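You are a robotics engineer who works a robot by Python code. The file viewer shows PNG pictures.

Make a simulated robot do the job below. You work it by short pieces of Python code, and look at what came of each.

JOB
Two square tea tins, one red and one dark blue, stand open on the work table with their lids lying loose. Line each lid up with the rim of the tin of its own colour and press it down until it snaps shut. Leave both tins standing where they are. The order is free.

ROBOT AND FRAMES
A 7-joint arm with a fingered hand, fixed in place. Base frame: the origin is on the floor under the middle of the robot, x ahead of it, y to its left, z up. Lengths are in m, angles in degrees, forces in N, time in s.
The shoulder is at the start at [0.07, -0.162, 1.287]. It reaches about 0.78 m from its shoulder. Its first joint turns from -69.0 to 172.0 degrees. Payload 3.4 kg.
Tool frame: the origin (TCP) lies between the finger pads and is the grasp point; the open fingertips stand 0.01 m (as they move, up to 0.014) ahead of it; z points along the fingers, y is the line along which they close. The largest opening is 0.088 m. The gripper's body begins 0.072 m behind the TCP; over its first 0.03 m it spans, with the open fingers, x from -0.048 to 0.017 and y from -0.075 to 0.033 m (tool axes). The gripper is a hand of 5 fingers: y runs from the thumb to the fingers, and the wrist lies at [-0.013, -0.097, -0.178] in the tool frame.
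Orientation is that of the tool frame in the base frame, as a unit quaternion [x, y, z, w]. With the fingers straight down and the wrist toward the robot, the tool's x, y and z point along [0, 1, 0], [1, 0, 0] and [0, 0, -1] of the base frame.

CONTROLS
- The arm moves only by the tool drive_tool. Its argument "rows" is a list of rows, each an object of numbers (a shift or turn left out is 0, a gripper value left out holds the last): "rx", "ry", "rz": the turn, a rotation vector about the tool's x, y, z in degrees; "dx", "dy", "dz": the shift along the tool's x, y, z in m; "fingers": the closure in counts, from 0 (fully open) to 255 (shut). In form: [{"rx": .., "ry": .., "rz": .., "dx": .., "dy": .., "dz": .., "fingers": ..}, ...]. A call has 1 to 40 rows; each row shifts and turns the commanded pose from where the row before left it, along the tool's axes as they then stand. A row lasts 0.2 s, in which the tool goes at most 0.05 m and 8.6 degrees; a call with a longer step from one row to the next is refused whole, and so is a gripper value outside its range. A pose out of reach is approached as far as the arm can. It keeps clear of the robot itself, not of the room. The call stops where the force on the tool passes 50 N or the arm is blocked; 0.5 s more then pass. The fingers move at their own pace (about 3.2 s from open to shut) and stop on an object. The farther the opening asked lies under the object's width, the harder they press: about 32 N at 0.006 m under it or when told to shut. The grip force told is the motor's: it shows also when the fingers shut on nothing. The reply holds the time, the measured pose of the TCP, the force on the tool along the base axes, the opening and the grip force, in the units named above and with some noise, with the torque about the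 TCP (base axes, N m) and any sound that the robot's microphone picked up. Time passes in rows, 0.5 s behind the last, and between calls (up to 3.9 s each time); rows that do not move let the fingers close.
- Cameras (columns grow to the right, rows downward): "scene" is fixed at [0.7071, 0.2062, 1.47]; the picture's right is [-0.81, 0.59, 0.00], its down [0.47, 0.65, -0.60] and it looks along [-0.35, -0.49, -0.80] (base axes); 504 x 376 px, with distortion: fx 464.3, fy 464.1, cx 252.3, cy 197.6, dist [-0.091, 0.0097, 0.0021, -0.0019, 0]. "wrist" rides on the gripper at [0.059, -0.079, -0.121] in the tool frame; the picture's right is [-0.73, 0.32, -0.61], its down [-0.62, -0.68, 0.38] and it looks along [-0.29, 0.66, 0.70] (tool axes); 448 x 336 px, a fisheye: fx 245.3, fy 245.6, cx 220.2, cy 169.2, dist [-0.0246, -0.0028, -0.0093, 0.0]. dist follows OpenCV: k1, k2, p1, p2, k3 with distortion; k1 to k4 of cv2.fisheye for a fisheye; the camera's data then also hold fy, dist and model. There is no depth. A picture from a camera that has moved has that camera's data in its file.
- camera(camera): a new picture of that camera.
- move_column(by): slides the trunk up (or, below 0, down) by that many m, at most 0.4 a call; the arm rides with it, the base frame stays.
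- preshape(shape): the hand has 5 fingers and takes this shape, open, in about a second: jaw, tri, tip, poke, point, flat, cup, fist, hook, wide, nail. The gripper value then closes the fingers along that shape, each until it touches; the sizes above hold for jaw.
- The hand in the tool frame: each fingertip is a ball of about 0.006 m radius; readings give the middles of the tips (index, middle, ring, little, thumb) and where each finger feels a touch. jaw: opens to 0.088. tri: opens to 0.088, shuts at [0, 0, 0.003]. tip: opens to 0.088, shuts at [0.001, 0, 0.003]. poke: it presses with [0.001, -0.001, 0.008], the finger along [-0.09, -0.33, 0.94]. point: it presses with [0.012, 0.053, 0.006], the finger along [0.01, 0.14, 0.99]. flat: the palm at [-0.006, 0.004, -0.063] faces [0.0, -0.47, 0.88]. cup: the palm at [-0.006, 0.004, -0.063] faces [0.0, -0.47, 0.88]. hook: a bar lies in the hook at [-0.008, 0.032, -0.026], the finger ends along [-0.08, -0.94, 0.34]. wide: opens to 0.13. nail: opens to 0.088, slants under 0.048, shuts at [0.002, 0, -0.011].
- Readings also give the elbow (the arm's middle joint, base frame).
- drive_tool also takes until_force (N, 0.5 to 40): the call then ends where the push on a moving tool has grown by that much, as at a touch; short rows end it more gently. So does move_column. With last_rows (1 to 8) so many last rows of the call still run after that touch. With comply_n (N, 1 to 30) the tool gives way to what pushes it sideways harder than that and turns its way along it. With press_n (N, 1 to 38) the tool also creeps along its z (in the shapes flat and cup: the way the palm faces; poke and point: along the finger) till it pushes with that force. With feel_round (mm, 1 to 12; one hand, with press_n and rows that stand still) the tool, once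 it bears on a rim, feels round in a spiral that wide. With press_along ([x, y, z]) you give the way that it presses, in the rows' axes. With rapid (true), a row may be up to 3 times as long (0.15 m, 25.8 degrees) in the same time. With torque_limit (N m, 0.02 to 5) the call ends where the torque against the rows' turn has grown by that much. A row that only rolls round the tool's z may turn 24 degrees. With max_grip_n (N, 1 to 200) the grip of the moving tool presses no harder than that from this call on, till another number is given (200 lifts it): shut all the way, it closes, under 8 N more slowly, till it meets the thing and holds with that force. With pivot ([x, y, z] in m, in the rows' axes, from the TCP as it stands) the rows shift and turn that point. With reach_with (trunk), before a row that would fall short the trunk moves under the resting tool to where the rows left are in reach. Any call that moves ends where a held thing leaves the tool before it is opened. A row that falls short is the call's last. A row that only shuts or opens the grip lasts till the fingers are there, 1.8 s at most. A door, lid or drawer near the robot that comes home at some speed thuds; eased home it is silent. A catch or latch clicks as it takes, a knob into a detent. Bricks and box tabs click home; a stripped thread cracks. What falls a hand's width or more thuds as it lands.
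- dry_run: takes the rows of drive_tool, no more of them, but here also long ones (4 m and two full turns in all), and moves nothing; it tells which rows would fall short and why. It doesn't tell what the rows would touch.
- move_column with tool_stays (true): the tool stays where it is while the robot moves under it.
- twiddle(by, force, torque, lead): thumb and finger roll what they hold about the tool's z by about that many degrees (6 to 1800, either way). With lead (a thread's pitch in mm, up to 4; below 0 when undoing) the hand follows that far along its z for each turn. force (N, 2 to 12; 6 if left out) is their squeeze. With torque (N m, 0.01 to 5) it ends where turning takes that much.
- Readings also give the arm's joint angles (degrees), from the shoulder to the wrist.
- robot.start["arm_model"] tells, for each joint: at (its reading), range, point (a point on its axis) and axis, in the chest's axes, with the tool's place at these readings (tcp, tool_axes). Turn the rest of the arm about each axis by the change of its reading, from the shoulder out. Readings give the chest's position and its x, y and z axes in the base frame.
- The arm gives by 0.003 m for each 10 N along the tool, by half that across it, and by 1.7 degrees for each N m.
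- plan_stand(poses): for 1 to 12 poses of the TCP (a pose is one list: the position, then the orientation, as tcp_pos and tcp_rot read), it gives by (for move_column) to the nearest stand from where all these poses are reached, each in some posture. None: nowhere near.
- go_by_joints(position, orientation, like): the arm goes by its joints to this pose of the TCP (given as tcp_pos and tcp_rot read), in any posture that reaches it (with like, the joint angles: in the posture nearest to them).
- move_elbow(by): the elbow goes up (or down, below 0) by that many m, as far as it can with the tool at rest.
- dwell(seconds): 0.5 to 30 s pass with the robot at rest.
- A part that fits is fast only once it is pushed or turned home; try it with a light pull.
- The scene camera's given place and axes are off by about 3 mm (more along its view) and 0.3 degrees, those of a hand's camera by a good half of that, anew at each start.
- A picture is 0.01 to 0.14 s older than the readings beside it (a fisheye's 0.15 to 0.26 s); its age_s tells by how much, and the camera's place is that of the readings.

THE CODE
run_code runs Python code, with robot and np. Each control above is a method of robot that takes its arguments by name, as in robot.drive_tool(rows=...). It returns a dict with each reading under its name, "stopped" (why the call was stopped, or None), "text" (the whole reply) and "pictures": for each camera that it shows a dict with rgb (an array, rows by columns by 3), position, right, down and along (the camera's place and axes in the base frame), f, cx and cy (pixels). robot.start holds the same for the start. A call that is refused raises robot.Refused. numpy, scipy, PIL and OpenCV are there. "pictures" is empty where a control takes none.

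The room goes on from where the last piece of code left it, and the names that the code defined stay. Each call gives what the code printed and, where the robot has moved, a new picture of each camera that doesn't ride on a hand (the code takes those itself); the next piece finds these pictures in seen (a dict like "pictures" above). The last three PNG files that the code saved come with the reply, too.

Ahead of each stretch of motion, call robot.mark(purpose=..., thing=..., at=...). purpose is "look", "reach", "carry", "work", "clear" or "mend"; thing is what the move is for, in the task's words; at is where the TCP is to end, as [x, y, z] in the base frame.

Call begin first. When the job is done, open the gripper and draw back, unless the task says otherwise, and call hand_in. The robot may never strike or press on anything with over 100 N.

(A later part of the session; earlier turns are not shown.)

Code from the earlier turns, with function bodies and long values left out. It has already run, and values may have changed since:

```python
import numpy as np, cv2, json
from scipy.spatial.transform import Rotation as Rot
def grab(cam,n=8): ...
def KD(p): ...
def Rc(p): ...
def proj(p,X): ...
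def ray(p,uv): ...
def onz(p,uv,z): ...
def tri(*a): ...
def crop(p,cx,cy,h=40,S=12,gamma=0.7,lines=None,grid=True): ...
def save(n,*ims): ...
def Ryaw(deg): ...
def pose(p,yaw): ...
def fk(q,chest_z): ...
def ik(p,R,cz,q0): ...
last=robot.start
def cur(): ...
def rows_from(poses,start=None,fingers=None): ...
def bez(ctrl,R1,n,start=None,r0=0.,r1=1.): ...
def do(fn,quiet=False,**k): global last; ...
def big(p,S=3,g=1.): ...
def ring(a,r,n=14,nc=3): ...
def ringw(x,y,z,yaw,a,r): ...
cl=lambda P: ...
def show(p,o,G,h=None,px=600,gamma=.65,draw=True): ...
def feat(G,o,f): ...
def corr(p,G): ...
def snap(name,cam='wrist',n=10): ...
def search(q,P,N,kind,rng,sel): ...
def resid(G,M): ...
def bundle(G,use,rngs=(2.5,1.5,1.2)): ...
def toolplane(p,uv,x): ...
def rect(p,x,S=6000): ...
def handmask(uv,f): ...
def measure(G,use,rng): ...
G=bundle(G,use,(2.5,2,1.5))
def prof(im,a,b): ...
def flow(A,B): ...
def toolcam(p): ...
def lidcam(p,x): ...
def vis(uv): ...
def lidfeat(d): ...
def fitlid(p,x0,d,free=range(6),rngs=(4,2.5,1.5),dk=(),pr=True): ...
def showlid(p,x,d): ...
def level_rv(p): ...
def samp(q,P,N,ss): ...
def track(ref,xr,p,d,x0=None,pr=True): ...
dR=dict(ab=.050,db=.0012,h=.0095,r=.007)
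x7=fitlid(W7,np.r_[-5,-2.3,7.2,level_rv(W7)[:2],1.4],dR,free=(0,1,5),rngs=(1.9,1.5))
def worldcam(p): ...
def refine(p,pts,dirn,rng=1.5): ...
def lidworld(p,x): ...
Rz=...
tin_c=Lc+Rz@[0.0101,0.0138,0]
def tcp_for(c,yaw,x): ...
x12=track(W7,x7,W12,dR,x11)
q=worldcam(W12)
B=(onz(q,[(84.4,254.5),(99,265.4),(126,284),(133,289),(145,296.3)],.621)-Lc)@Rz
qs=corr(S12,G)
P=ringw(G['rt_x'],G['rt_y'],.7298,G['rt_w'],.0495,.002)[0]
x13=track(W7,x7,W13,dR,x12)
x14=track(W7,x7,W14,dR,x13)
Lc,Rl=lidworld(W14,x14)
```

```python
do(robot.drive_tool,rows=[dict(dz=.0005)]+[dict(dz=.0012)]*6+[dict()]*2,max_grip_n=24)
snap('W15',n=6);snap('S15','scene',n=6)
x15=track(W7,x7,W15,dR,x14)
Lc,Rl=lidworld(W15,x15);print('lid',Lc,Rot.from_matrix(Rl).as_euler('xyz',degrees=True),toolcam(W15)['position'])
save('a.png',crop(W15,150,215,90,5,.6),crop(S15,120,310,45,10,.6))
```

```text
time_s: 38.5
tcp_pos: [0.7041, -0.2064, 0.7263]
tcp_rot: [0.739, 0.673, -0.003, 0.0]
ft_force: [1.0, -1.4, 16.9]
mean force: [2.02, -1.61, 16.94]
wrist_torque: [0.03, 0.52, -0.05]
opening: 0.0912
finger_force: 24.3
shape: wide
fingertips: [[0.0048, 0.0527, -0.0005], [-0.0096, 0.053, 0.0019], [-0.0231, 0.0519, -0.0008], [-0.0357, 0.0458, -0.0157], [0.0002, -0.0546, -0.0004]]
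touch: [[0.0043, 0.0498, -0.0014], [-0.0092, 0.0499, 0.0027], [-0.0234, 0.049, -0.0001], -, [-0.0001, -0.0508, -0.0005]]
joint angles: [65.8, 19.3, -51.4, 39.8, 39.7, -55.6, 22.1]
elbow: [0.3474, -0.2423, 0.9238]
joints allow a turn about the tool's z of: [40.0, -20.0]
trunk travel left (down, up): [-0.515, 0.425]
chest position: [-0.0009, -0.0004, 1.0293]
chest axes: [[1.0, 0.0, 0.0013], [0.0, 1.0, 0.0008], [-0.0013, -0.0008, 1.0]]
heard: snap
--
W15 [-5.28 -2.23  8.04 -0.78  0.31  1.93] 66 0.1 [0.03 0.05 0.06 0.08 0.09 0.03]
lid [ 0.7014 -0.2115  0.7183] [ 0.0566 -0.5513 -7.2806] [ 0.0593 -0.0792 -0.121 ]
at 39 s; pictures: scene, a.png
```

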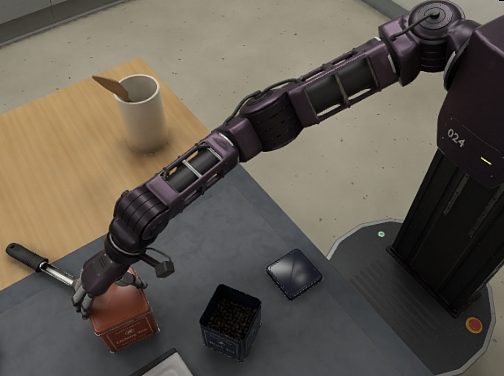

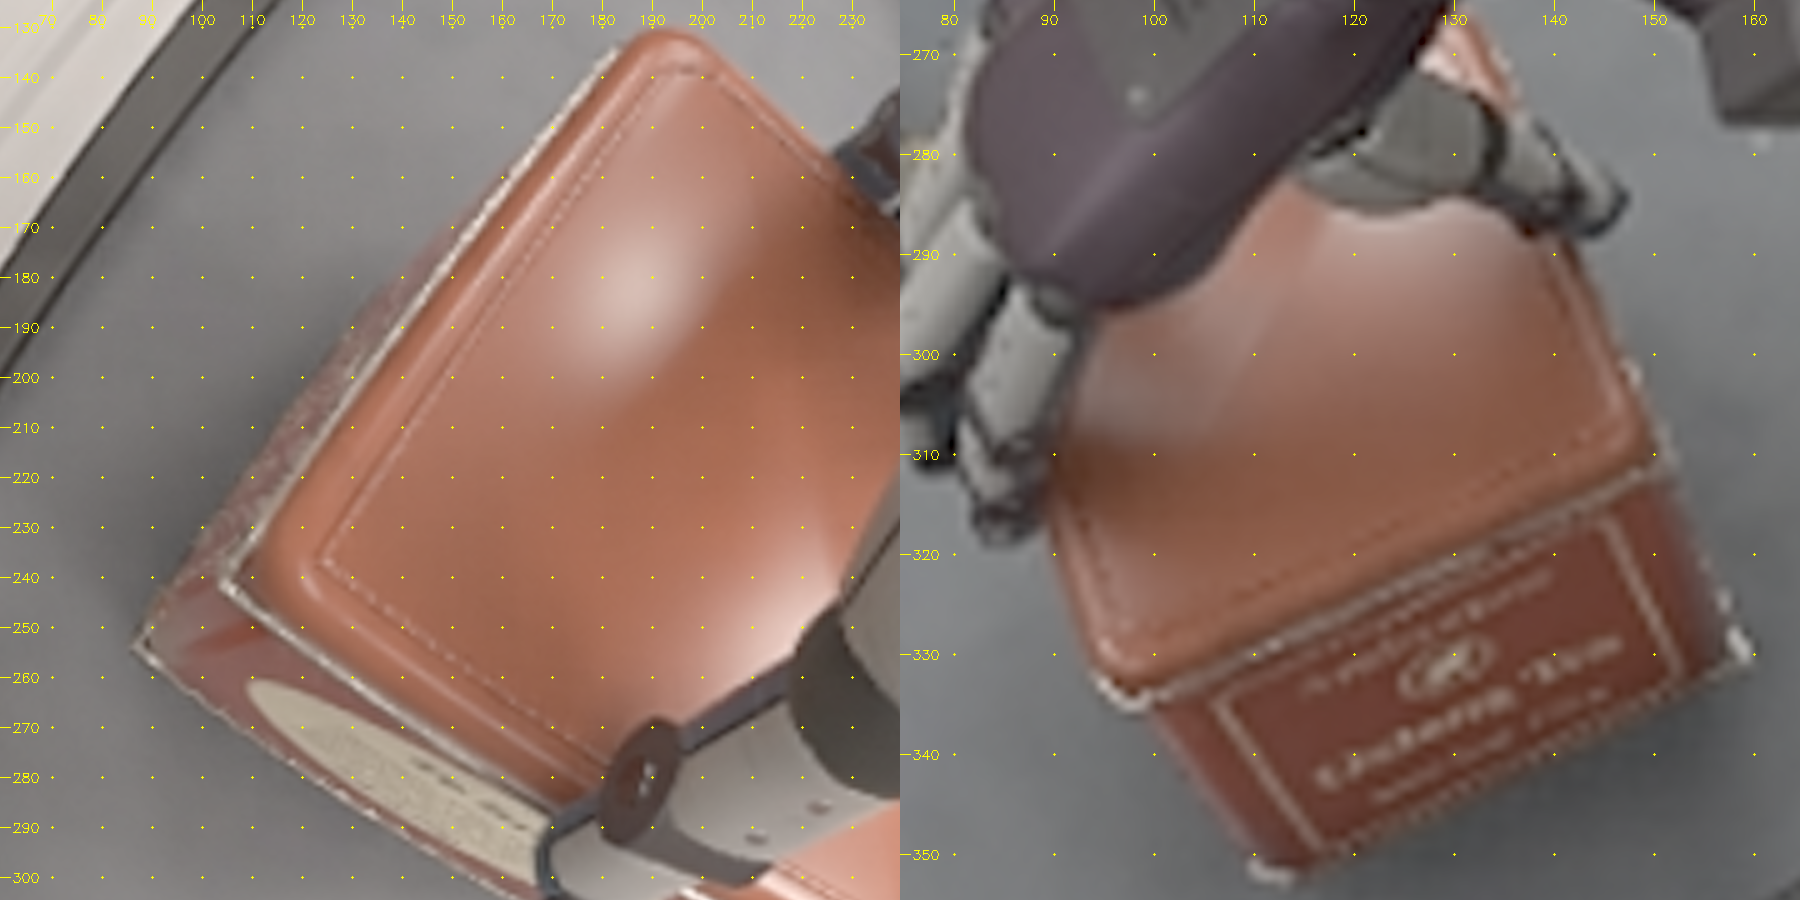

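```python
do(robot.drive_tool,rows=[dict(rx=.55,dz=.0003,dy=.0002)]*4+[dict()]*2)
snap('W16',n=6);snap('S16','scene',n=6)
x16=track(W7,x7,W16,dR,x15)
Lc,Rl=lidworld(W16,x16);print('lid',Lc,Rot.from_matrix(Rl).as_euler('xyz',degrees=True),toolcam(W16)['position'])
save('a.png',crop(W16,150,215,90,5,.6),crop(S16,120,310,45,10,.6))
```

```text
time_s: 39.8
tcp_pos: [0.706, -0.2066, 0.7281]
tcp_rot: [0.739, 0.674, -0.013, -0.011]
ft_force: [-5.7, -1.5, 19.1]
mean force: [-3.88, -0.89, 18.29]
wrist_torque: [-0.02, 0.1, 0.04]
opening: 0.0905
finger_force: 24.0
shape: wide
fingertips: [[0.0048, 0.0527, -0.0005], [-0.0091, 0.0528, 0.0028], [-0.0232, 0.0517, -0.0002], [-0.0357, 0.0458, -0.0157], [0.001, -0.0535, -0.0001]]
touch: [[0.0046, 0.0488, -0.0012], [-0.0093, 0.0495, 0.0029], [-0.0228, 0.0492, -0.001], -, [0.0017, -0.0505, -0.0012]]
joint angles: [67.7, 17.1, -51.0, 33.8, 41.3, -55.2, 18.5]
elbow: [0.3558, -0.2305, 0.9319]
joints allow a turn about the tool's z of: [30.0, -10.0]
trunk travel left (down, up): [-0.515, 0.425]
chest position: [-0.0025, -0.0024, 1.0294]
chest axes: [[1.0, -0.0002, 0.0027], [0.0002, 1.0, 0.0006], [-0.0027, -0.0006, 1.0]]
--
W16 [-5.18 -2.47  8.27 -1.75  0.22  2.  ] 65 0.09 [0.03 0.04 0.06 0.08 0.09 0.03]
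lid [ 0.7028 -0.2115  0.7199] [-0.0662  0.1759 -7.2673] [ 0.0587 -0.0815 -0.1214]
at 40 s; pictures: scene, a.png
```

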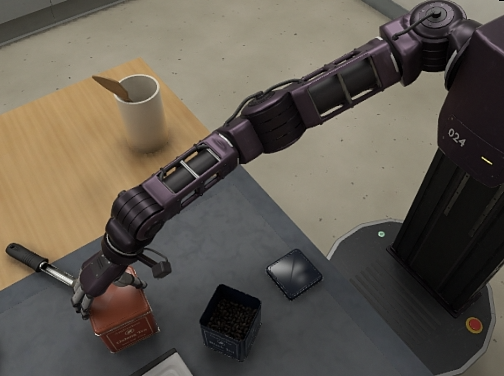

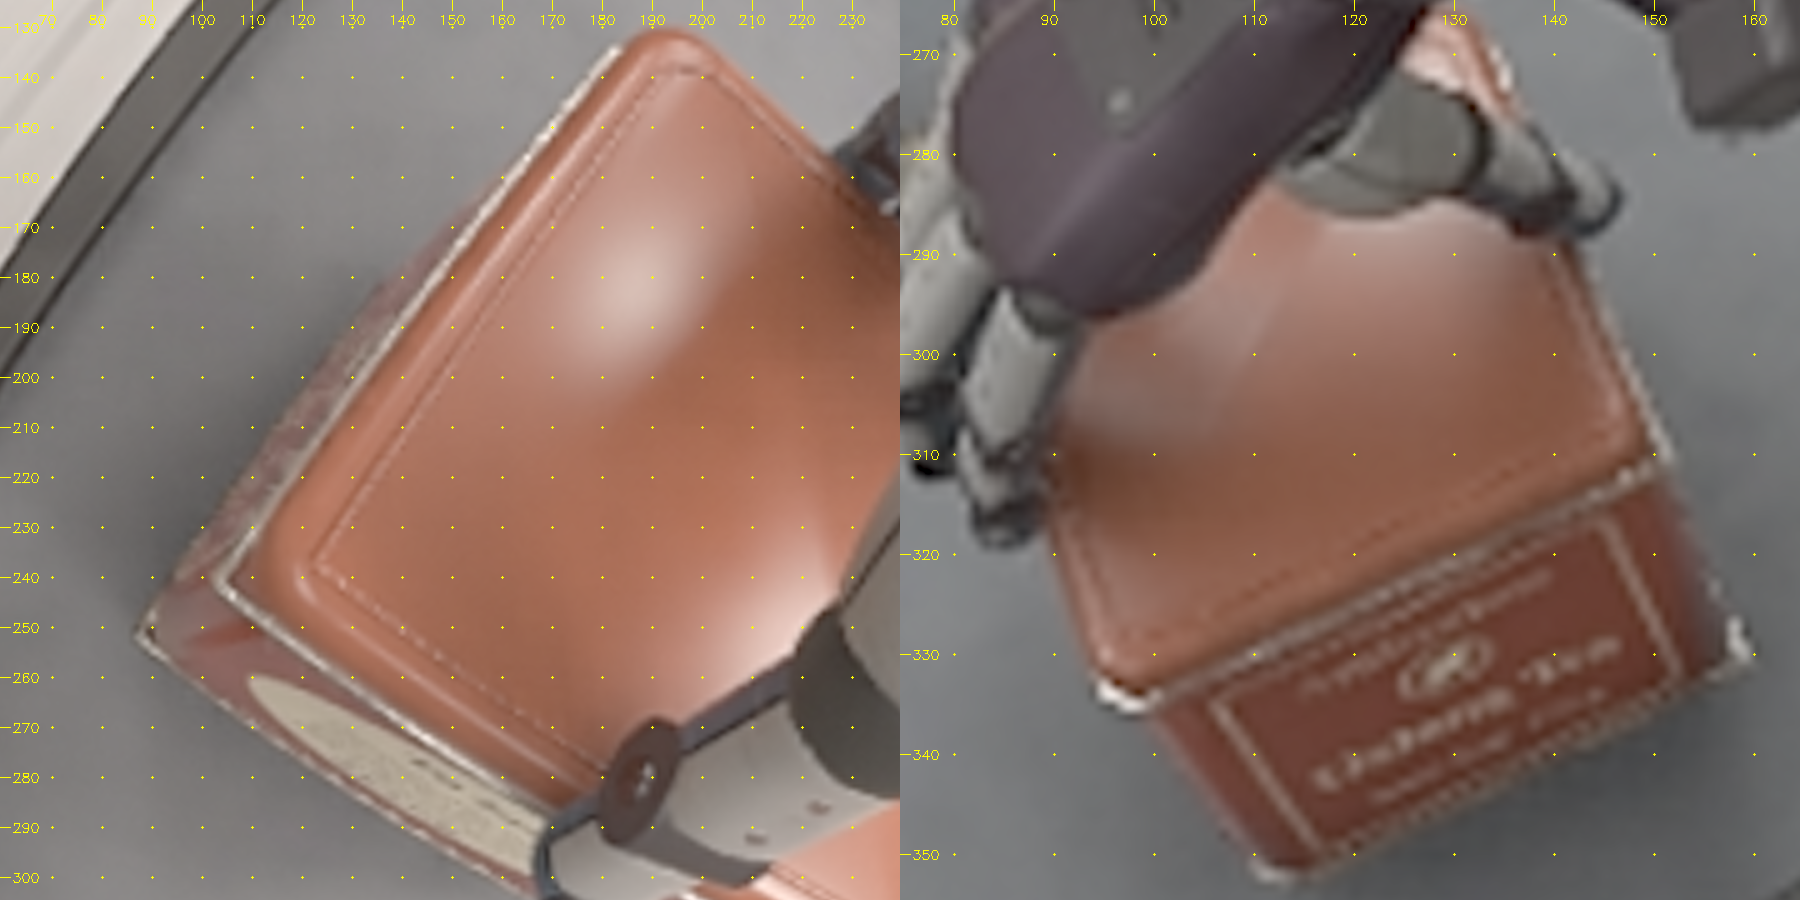

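```python
do(robot.drive_tool,rows=[dict(rx=-.5,dz=-.002,dy=-.00025)]*3+[dict(dz=-.0008),dict(dz=-.0006)]+[dict()]*3,max_grip_n=12)
snap('W17',n=6);snap('S17','scene',n=6)
x17=track(W7,x7,W17,dR,x16)
Lc,Rl=lidworld(W17,x17);print('lid',Lc,Rot.from_matrix(Rl).as_euler('xyz',degrees=True),toolcam(W17)['position'])
save('a.png',crop(W17,150,215,90,5,.6),crop(S17,120,310,45,10,.6))
```

```text
time_s: 41.5
tcp_pos: [0.7057, -0.2065, 0.7285]
tcp_rot: [0.739, 0.674, -0.011, -0.006]
ft_force: [-3.1, -2.3, 7.9]
mean force: [-3.3, -0.69, 7.6]
wrist_torque: [0.02, 0.24, 0.05]
opening: 0.0918
finger_force: 11.6
shape: wide
fingertips: [[0.0052, 0.0544, 0.0003], [-0.009, 0.0532, 0.0026], [-0.0231, 0.0533, -0.0012], [-0.0357, 0.0458, -0.0157], [0.001, -0.0535, -0.0001]]
touch: [[0.0051, 0.0503, -0.0014], [-0.0094, 0.0496, 0.0027], [-0.0225, 0.0489, -0.0001], -, [0.0011, -0.0517, -0.0012]]
joint angles: [66.6, 18.6, -51.3, 38.0, 40.3, -56.1, 20.6]
elbow: [0.3508, -0.2379, 0.9265]
joints allow a turn about the tool's z of: [30.0, -20.0]
trunk travel left (down, up): [-0.515, 0.425]
chest position: [-0.0005, -0.0012, 1.0293]
chest axes: [[1.0, 0.0, 0.0006], [0.0, 1.0, 0.0013], [-0.0006, -0.0013, 1.0]]
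--
W17 [-5.01 -2.09  8.58 -1.27  0.47  2.18] 66 0.08 [0.03 0.05 0.06 0.09 0.09 0.03]
lid [ 0.7029 -0.2113  0.72  ] [-0.0264  0.0739 -7.4449] [ 0.0594 -0.0803 -0.1198]
at 42 s; pictures: scene, a.png
```

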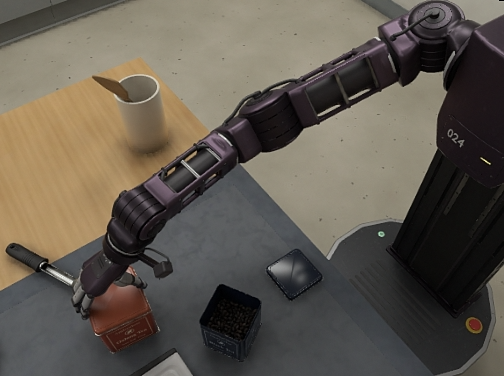

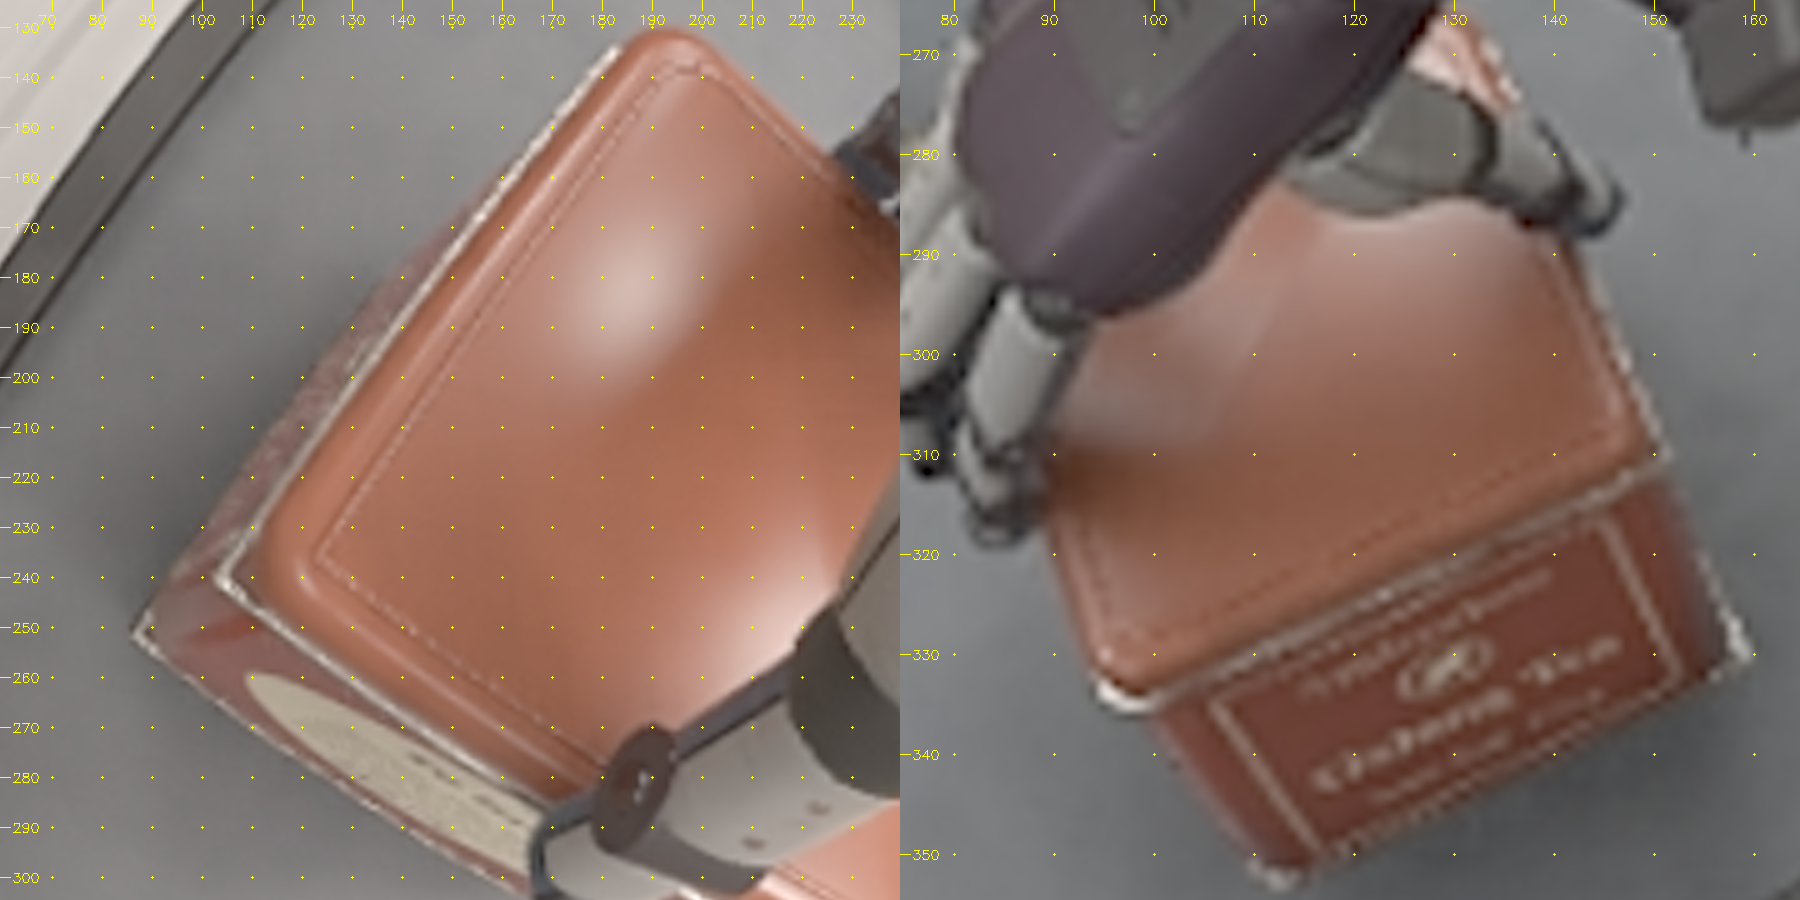

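```python
do(robot.drive_tool,rows=[dict(dz=-.002,dy=-.0004)]*2+[dict(dz=-.0015),dict(dz=-.001),dict(dz=-.0007)]+[dict()]*3,max_grip_n=9)
snap('W18',n=6);snap('S18','scene',n=6)
x18=track(W7,x7,W18,dR,x17)
Lc,Rl=lidworld(W18,x18);print('lid',Lc,Rot.from_matrix(Rl).as_euler('xyz',degrees=True),toolcam(W18)['position'])
save('a.png',crop(W18,150,215,90,5,.6),crop(S18,120,310,45,10,.6))
```

```text
time_s: 43.2
tcp_pos: [0.7043, -0.2075, 0.7288]
tcp_rot: [0.738, 0.674, -0.008, -0.005]
ft_force: [-1.0, -0.3, -2.0]
mean force: [-0.21, 0.32, -1.57]
wrist_torque: [0.04, 0.04, 0.0]
opening: 0.0936
finger_force: 9.0
shape: wide
fingertips: [[0.0052, 0.0544, 0.0003], [-0.009, 0.0544, 0.0022], [-0.0231, 0.0533, -0.0012], [-0.0359, 0.0447, -0.0137], [0.001, -0.0535, -0.0001]]
touch: [[0.0051, 0.0501, -0.0002], [-0.0093, 0.0497, 0.0025], [-0.0234, 0.0487, 0.0016], -, [0.0008, -0.0506, 0.0003]]
joint angles: [66.0, 19.5, -51.2, 40.3, 39.9, -56.6, 21.6]
elbow: [0.3503, -0.2443, 0.9245]
joints allow a turn about the tool's z of: [40.0, -20.0]
trunk travel left (down, up): [-0.515, 0.425]
chest position: [0.0021, -0.0018, 1.0298]
chest axes: [[1.0, 0.0, -0.0016], [0.0, 1.0, 0.0015], [0.0016, -0.0015, 1.0]]
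--
W18 [-4.68 -1.9   9.34 -1.05  0.39  2.38] 66 0.1 [0.03 0.05 0.06 0.09 0.09 0.04]
lid [ 0.7018 -0.212   0.7195] [ 0.0751 -0.0151 -7.5703] [ 0.0588 -0.0787 -0.1214]
at 43 s; pictures: scene, a.png
```

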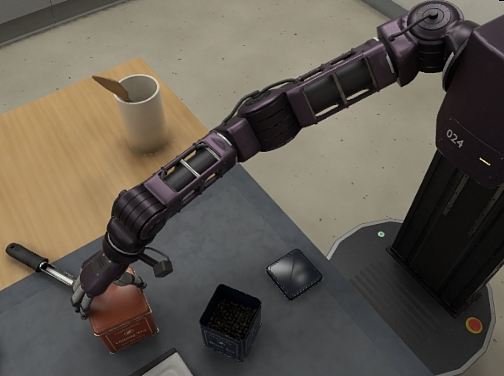

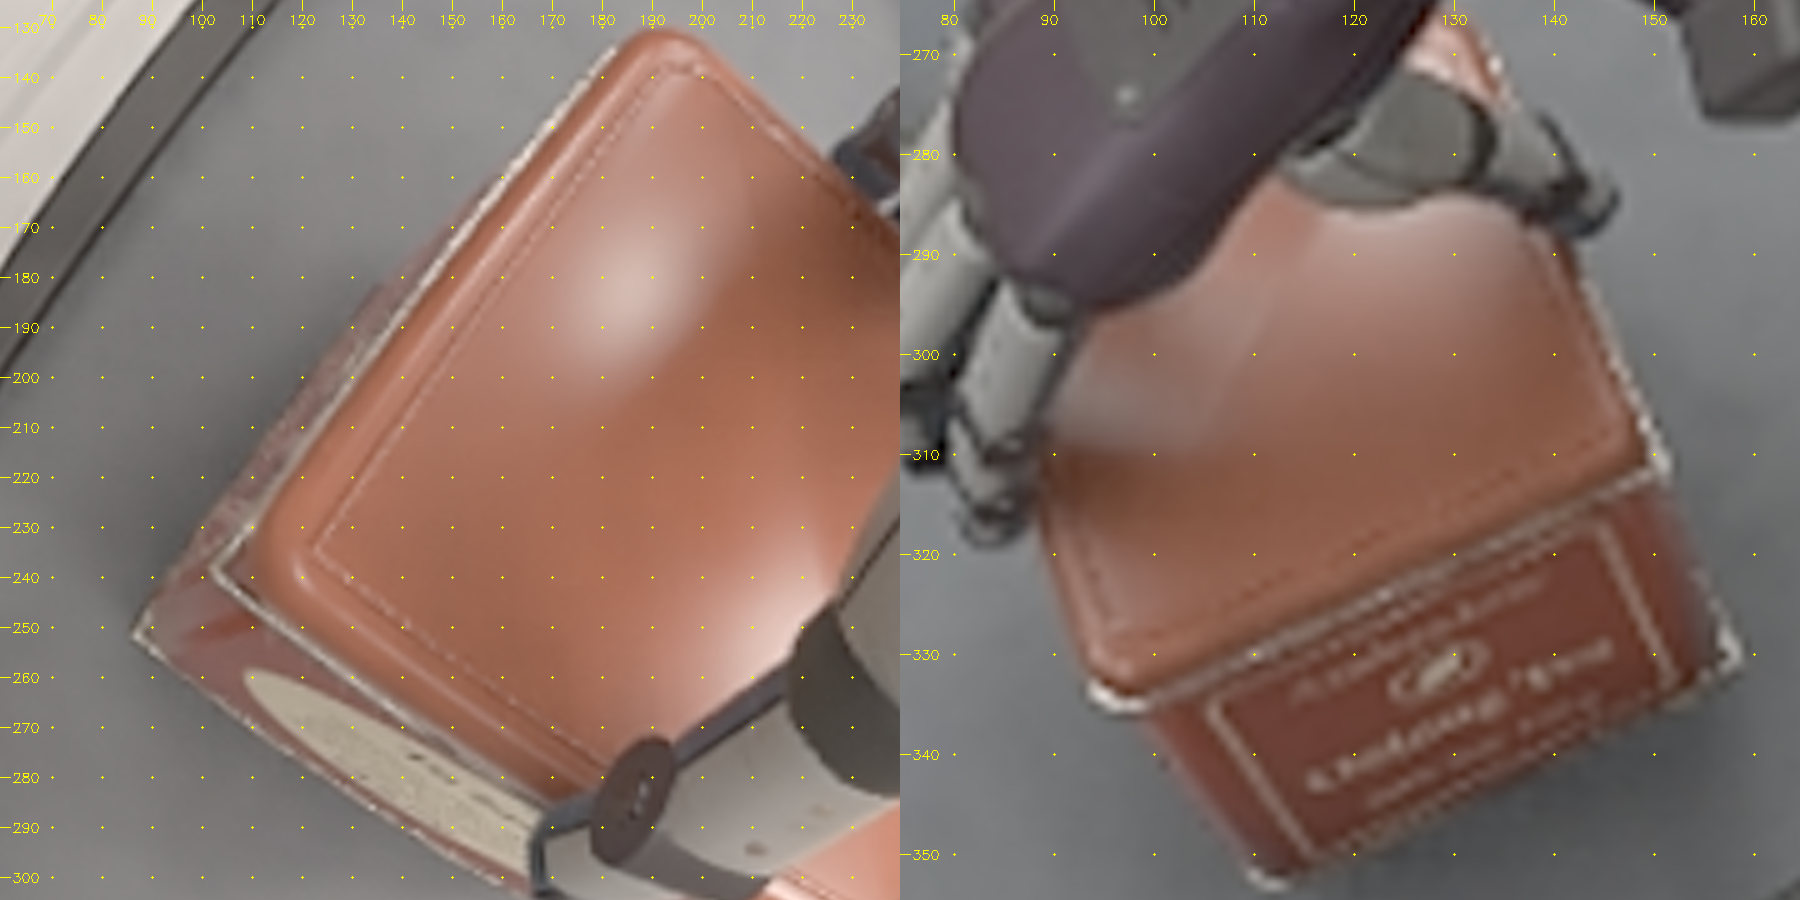

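```python
p0,R0c=cur()
for yw in(0,90):
    A=bez([[0.705,-0.207,0.83],[0.52,-0.21,0.82],[0.379,-0.12,0.76],[0.379,-0.1005,0.648]],Ryaw(yw),20,r0=.1,r1=.95)
    g=(np.array([0.379,-0.1005,0.627]),Ryaw(yw))
    B=bez([[0.381,-0.1005,0.74],[0.41,-0.10,0.785],[0.548,-0.086,0.762]],Ryaw(31.8),16,start=g,r0=.15)
    e=(np.array([0.551,-0.07,0.712]),Ryaw(31.8))
    print(yw,robot.dry_run(rows=rows_from(A+[g]+B+[e]))['text'])
    if yw==0: print(np.array([p for p,_ in A+B]).round(3).tolist())
```

```text
0 every row is in reach
fingertips at the last pose, as now bent (base frame): [[0.596, -0.036, 0.711], [0.603, -0.048, 0.709], [0.61, -0.06, 0.713], [0.61, -0.076, 0.726], [0.506, -0.096, 0.711]]
[[0.704, -0.207, 0.732], [0.703, -0.207, 0.741], [0.699, -0.207, 0.755], [0.687, -0.207, 0.771], [0.668, -0.205, 0.785], [0.643, -0.202, 0.794], [0.614, -0.198, 0.798], [0.583, -0.192, 0.798], [0.551, -0.184, 0.794], [0.519, -0.175, 0.787], [0.489, -0.165, 0.777], [0.46, -0.154, 0.764], [0.435, -0.142, 0.748], [0.415, -0.131, 0.731], [0.399, -0.121, 0.711], [0.388, -0.113, 0.692], [0.382, -0.107, 0.674], [0.38, -0.103, 0.66], [0.379, -0.101, 0.651], [0.379, -0.1, 0.648], [0.379, -0.1, 0.63], [0.379, -0.1, 0.639], [0.38, -0.1, 0.652], [0.381, -0.1, 0.669], [0.385, -0.1, 0.689], [0.39, -0.1, 0.711], [0.401, -0.099, 0.732], [0.418, -0.098, 0.75], [0.44, -0.096, 0.761], [0.464, -0.094, 0.767], [0.486, -0.092, 0.768], [0.507, -0.09, 0.767], [0.524, -0.088, 0.765], [0.537, -0.087, 0.764], [0.545, -0.086, 0.762], [0.548, -0.086, 0.762]]
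90 every row is in reach
fingertips at the last pose, as now bent (base frame): [[0.596, -0.036, 0.712], [0.603, -0.048, 0.71], [0.61, -0.06, 0.713], [0.61, -0.076, 0.726], [0.506, -0.096, 0.712]]
at 43 s; pictures: scene
```

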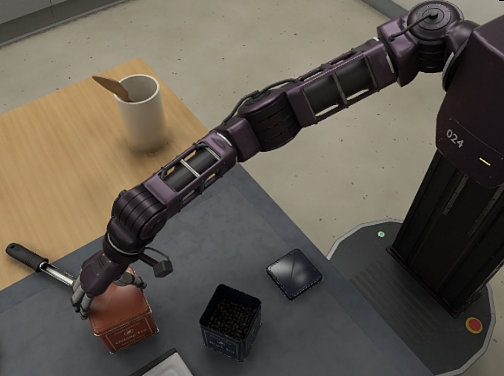

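```python
robot.mark(purpose='clear',thing='red lid',at=[0.704,-0.207,0.745])
do(robot.drive_tool,rows=[dict(dz=.001),dict(dz=.0002,fingers=28),dict(dz=-.0005),dict(dz=-.002),dict(dz=-.005),dict(dz=-.009)])
assert last['opening']>.108
robot.mark(purpose='reach',thing='dark blue lid',at=[0.379,-0.1005,0.627])
A=bez([[0.70,-0.207,0.81],[0.52,-0.21,0.81],[0.379,-0.12,0.76],[0.379,-0.1005,0.648]],Ryaw(0),19,r0=.1,r1=.95)
do(robot.drive_tool,rows=rows_from(A,fingers=[28]*8+[56]*11))
snap('W19');snap('S19','scene')
save('a.png',big(W19));save('b.png',show(W19,'bl',G,px=800),crop(S19,120,310,50,8,.6))
```

```text
time_s: 45.5
tcp_pos: [0.7066, -0.2063, 0.7457]
tcp_rot: [0.739, 0.674, -0.007, -0.004]
ft_force: [-0.6, 0.3, 0.0]
wrist_torque: [0.0, 0.04, 0.0]
opening: 0.116
finger_force: 0.1
shape: wide
fingertips: [[0.0054, 0.0624, -0.0073], [-0.009, 0.0638, -0.0046], [-0.0224, 0.0635, -0.0089], [-0.0367, 0.0606, -0.0254], [0.0004, -0.0641, -0.0069]]
joint angles: [66.8, 20.5, -50.8, 43.2, 39.8, -59.3, 22.4]
elbow: [0.3526, -0.2497, 0.9289]
joints allow a turn about the tool's z of: [40.0, -20.0]
trunk travel left (down, up): [-0.515, 0.425]
chest position: [0.0018, -0.0018, 1.0298]
chest axes: [[1.0, 0.0, -0.0013], [0.0, 1.0, 0.0015], [0.0013, -0.0015, 1.0]]
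--
time_s: 49.6
tcp_pos: [0.3774, -0.1005, 0.6489]
tcp_rot: [0.706, 0.708, -0.002, 0.001]
ft_force: [-0.7, -0.3, -0.2]
wrist_torque: [-0.02, -0.02, 0.0]
opening: 0.0969
finger_force: 0.1
shape: wide
fingertips: [[0.005, 0.0558, -0.0005], [-0.0089, 0.0563, 0.0004], [-0.0229, 0.0567, -0.003], [-0.0365, 0.0541, -0.0217], [-0.0002, -0.0568, -0.0014]]
joint angles: [68.5, 43.0, -116.9, 130.0, 12.0, -80.0, 107.3]
elbow: [0.2907, -0.3528, 0.9263]
joints allow a turn about the tool's z of: [0.0, -70.0]
trunk travel left (down, up): [-0.515, 0.425]
chest position: [0.0002, -0.0022, 1.0281]
chest axes: [[1.0, 0.0, -0.0005], [0.0, 1.0, 0.0015], [0.0005, -0.0015, 1.0]]
--
at 50 s; pictures: scene, a.png, b.png
```

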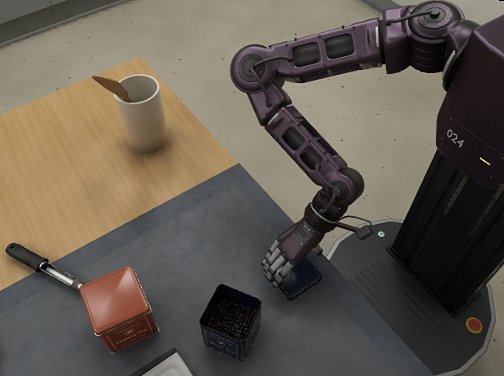

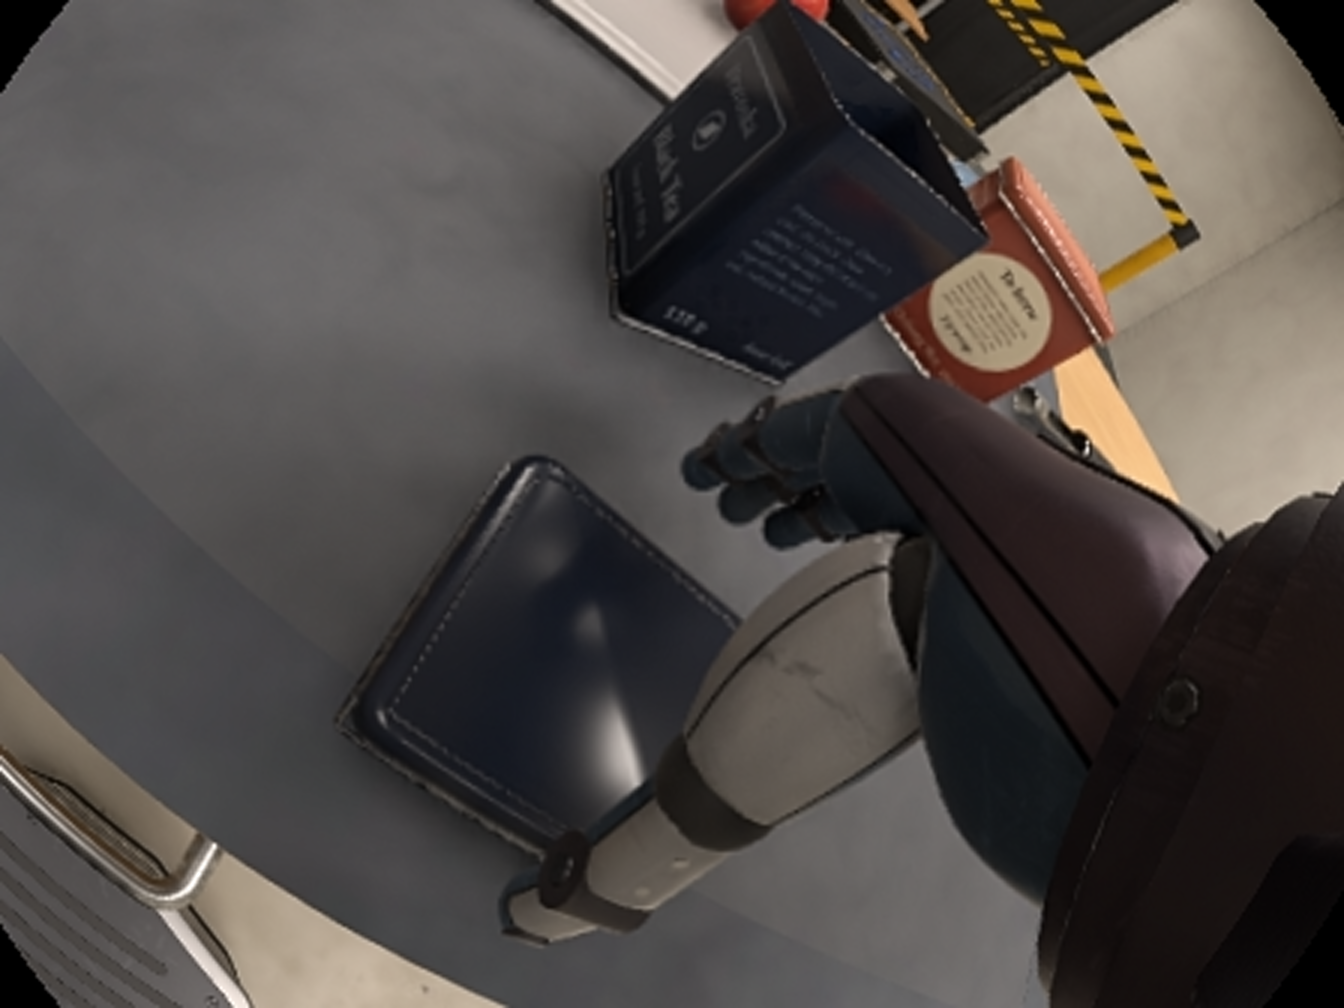

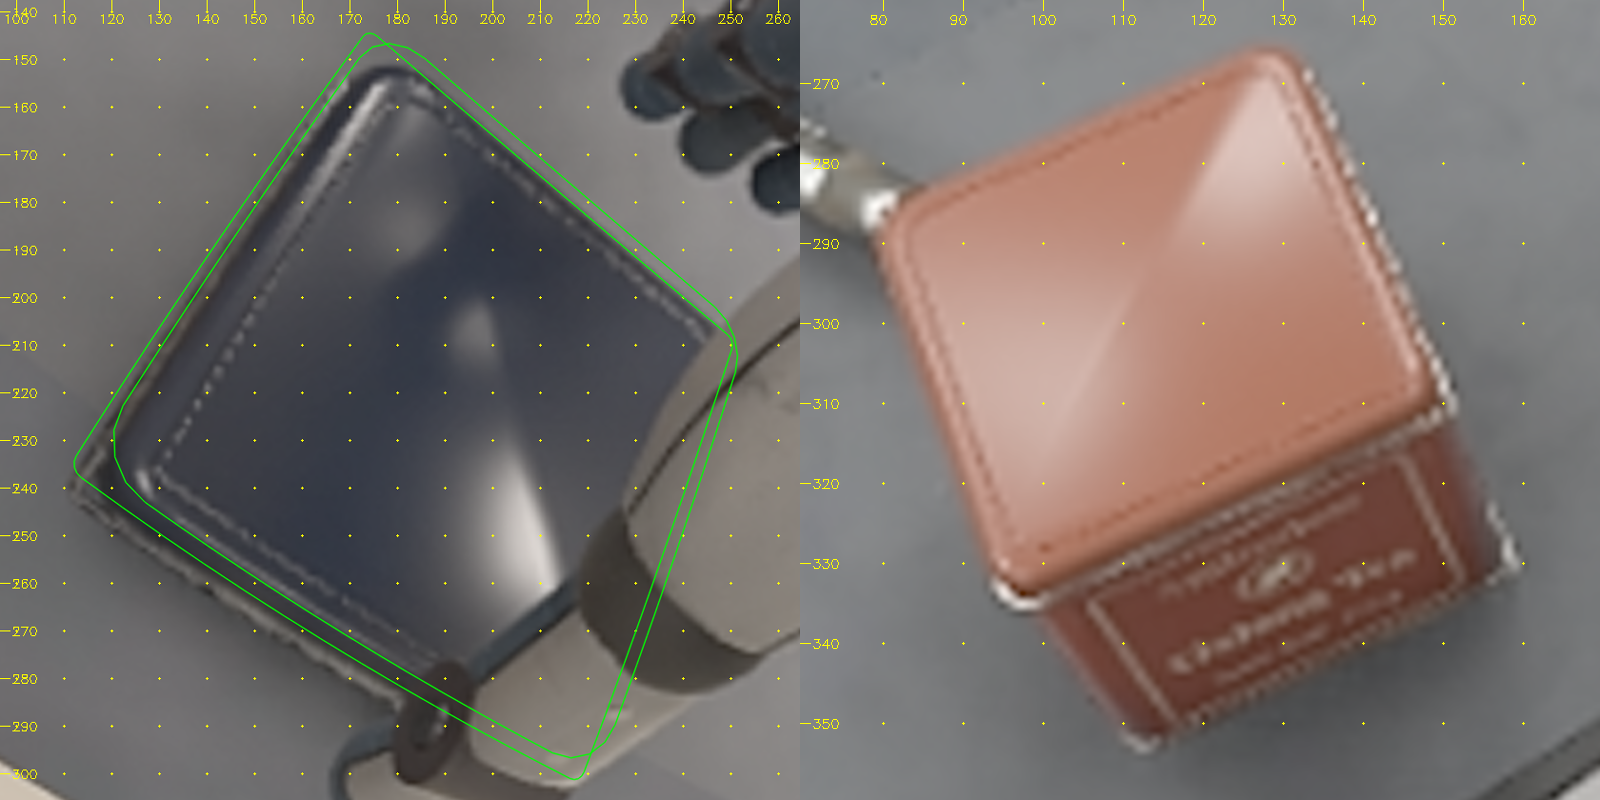

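```python
print(toolcam(W19)['position'])
dB=dict(ab=.0438,db=.0012,h=.0095,r=.007)
xb=np.r_[-5.5,0,28.9,level_rv(W19)[:2],0.]
xb=fitlid(W19,xb,dB,free=(0,1,5),rngs=(2.5,1.9))
xb,dB2=fitlid(W19,xb,dB,free=(0,1,5),rngs=(1.9,1.5),dk=('ab',))
Lc,Rl=lidworld(W19,xb);print('lid',Lc,Rot.from_matrix(Rl).as_euler('xyz',degrees=True))
fitlid(W7,x7,dR,free=(0,1,5),rngs=(1.9,1.5),dk=('ab',))
save('b.png',crop(lidcam(W19,xb),180,222,80,6,.5,lines=[cl(P) for _,P,_ in lidfeat(dB2)]),crop(W19,180,222,80,6,.5))
save('a.png',crop(W19,335,90,50,10,.7),show(W19,'bt',G,px=1000,gamma=.5))
```

```text
[ 0.0567 -0.0814 -0.12  ]
W19 [-4.06  0.28 28.9  -0.08  0.24  0.27] n [21, 12] res 0.45 sd [0.08 0.25 0.19] {}
W19 [-3.17  0.47 28.9  -0.08  0.24  0.1 ] n [21, 11] res 0.17 sd [0.11 0.08 0.15 0.08] {'ab': np.float64(0.043)}
lid [ 0.3778 -0.1038  0.62  ] [-0.0001 -0.0002  0.0669]
W7 [-5.14 -2.16  7.2   0.25  0.24  1.41] n [22, 16] res 0.22 sd [0.11 0.1  0.09 0.09] {'ab': np.float64(0.0501)}
at 50 s; pictures: b.png, a.png
```

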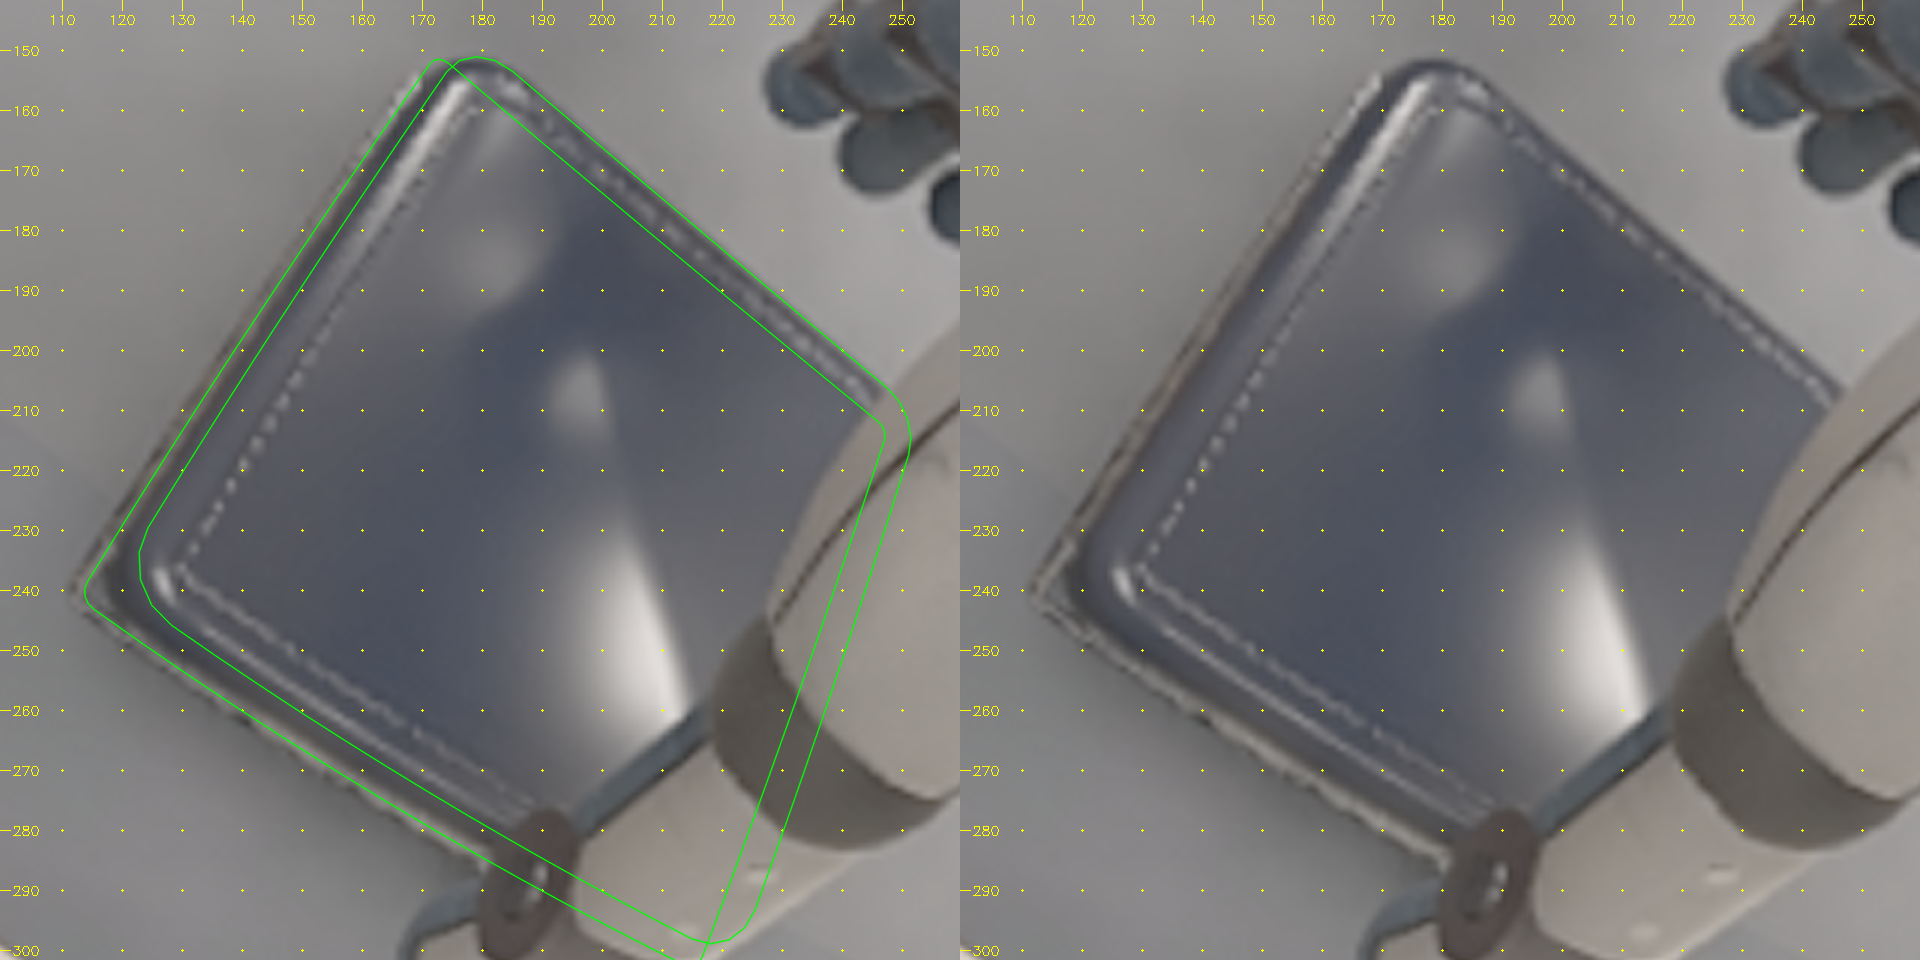

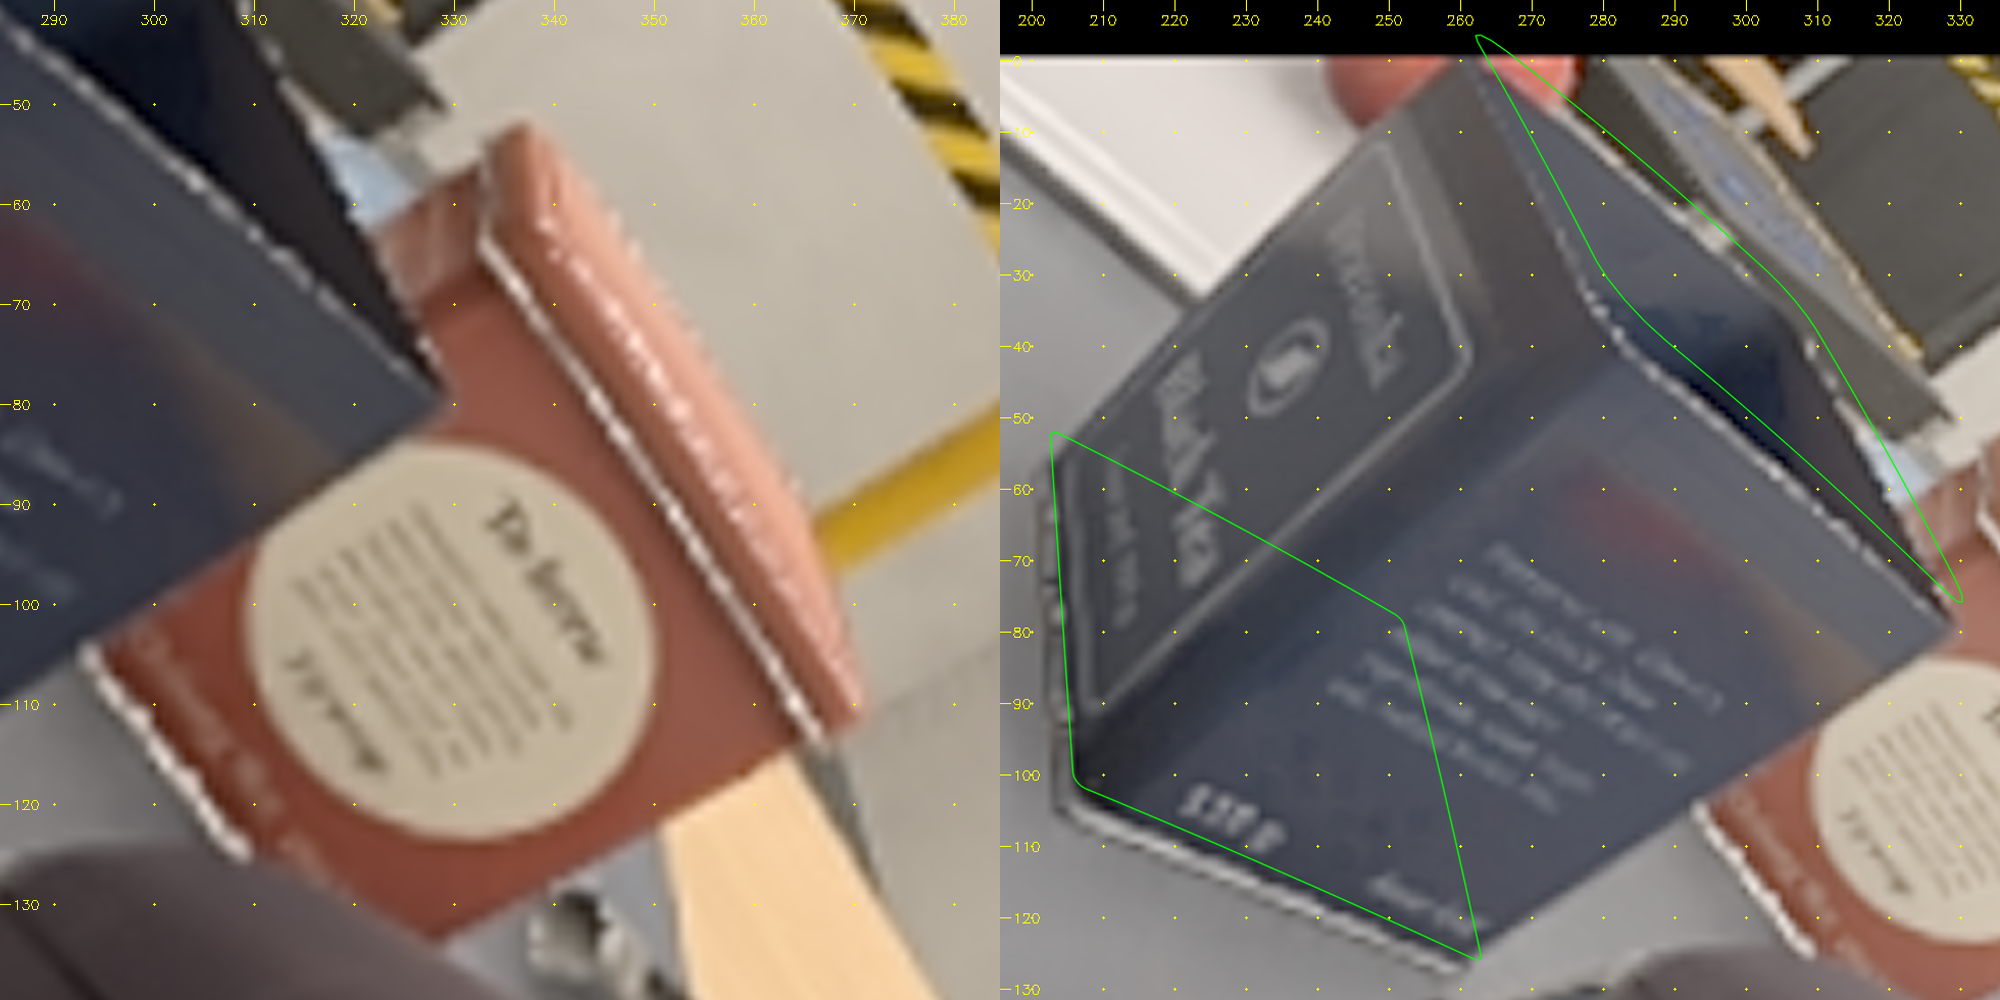

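```python
dB=dB2
rows=rows_from(bez([[0.3783,-0.0995,0.640],[0.3783,-0.0995,0.6274]],Ryaw(0.1),4))
do(robot.drive_tool,rows=rows+[dict(fingers=255),dict(),dict()],max_grip_n=7)
snap('W20',n=8)
x20=np.r_[-4.5,-1.5,(last['tcp_pos'][2]-.620)*1000,level_rv(W20)[:2],1.]
x20=fitlid(W20,x20,dB,free=(0,1,5),rngs=(3,1.9,1.5))
print(toolcam(W20)['position'])
save('b.png',crop(lidcam(W20,x20),190,222,90,5,.5,lines=[cl(P) for _,P,_ in lidfeat(dB)]),crop(W20,190,222,90,5,.5))
```

```text
time_s: 52.6
tcp_pos: [0.3795, -0.0985, 0.6298]
tcp_rot: [0.706, 0.708, 0.002, 0.004]
ft_force: [0.7, -0.3, 6.2]
mean force: [-0.13, -0.25, 5.32]
wrist_torque: [-0.02, -0.18, -0.01]
opening: 0.0871
finger_force: 6.5
shape: wide
fingertips: [[0.0049, 0.0478, 0.0032], [-0.0099, 0.051, 0.0036], [-0.0237, 0.0464, 0.0006], [-0.0361, 0.0421, -0.0131], [-0.0009, -0.051, 0.0014]]
touch: [[0.0049, 0.0422, -0.0011], [-0.0083, 0.0547, 0.009], [-0.0231, 0.0421, 0.002], -, [0.001, -0.046, -0.001]]
joint angles: [66.5, 41.7, -118.2, 126.2, 9.0, -77.9, 108.7]
elbow: [0.2907, -0.3505, 0.9163]
joints allow a turn about the tool's z of: [0.0, -70.0]
trunk travel left (down, up): [-0.515, 0.425]
chest position: [0.0003, -0.0002, 1.0293]
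chest axes: [[1.0, 0.0, 0.0001], [0.0, 1.0, 0.0014], [-0.0001, -0.0014, 1.0]]
--
W20 [-4.89 -2.47  9.8   0.49  0.16  1.26] n [22, 11] res 0.25 sd [0.06 0.1  0.13] {}
[ 0.0566 -0.0815 -0.1202]
at 53 s; pictures: scene, b.png
```

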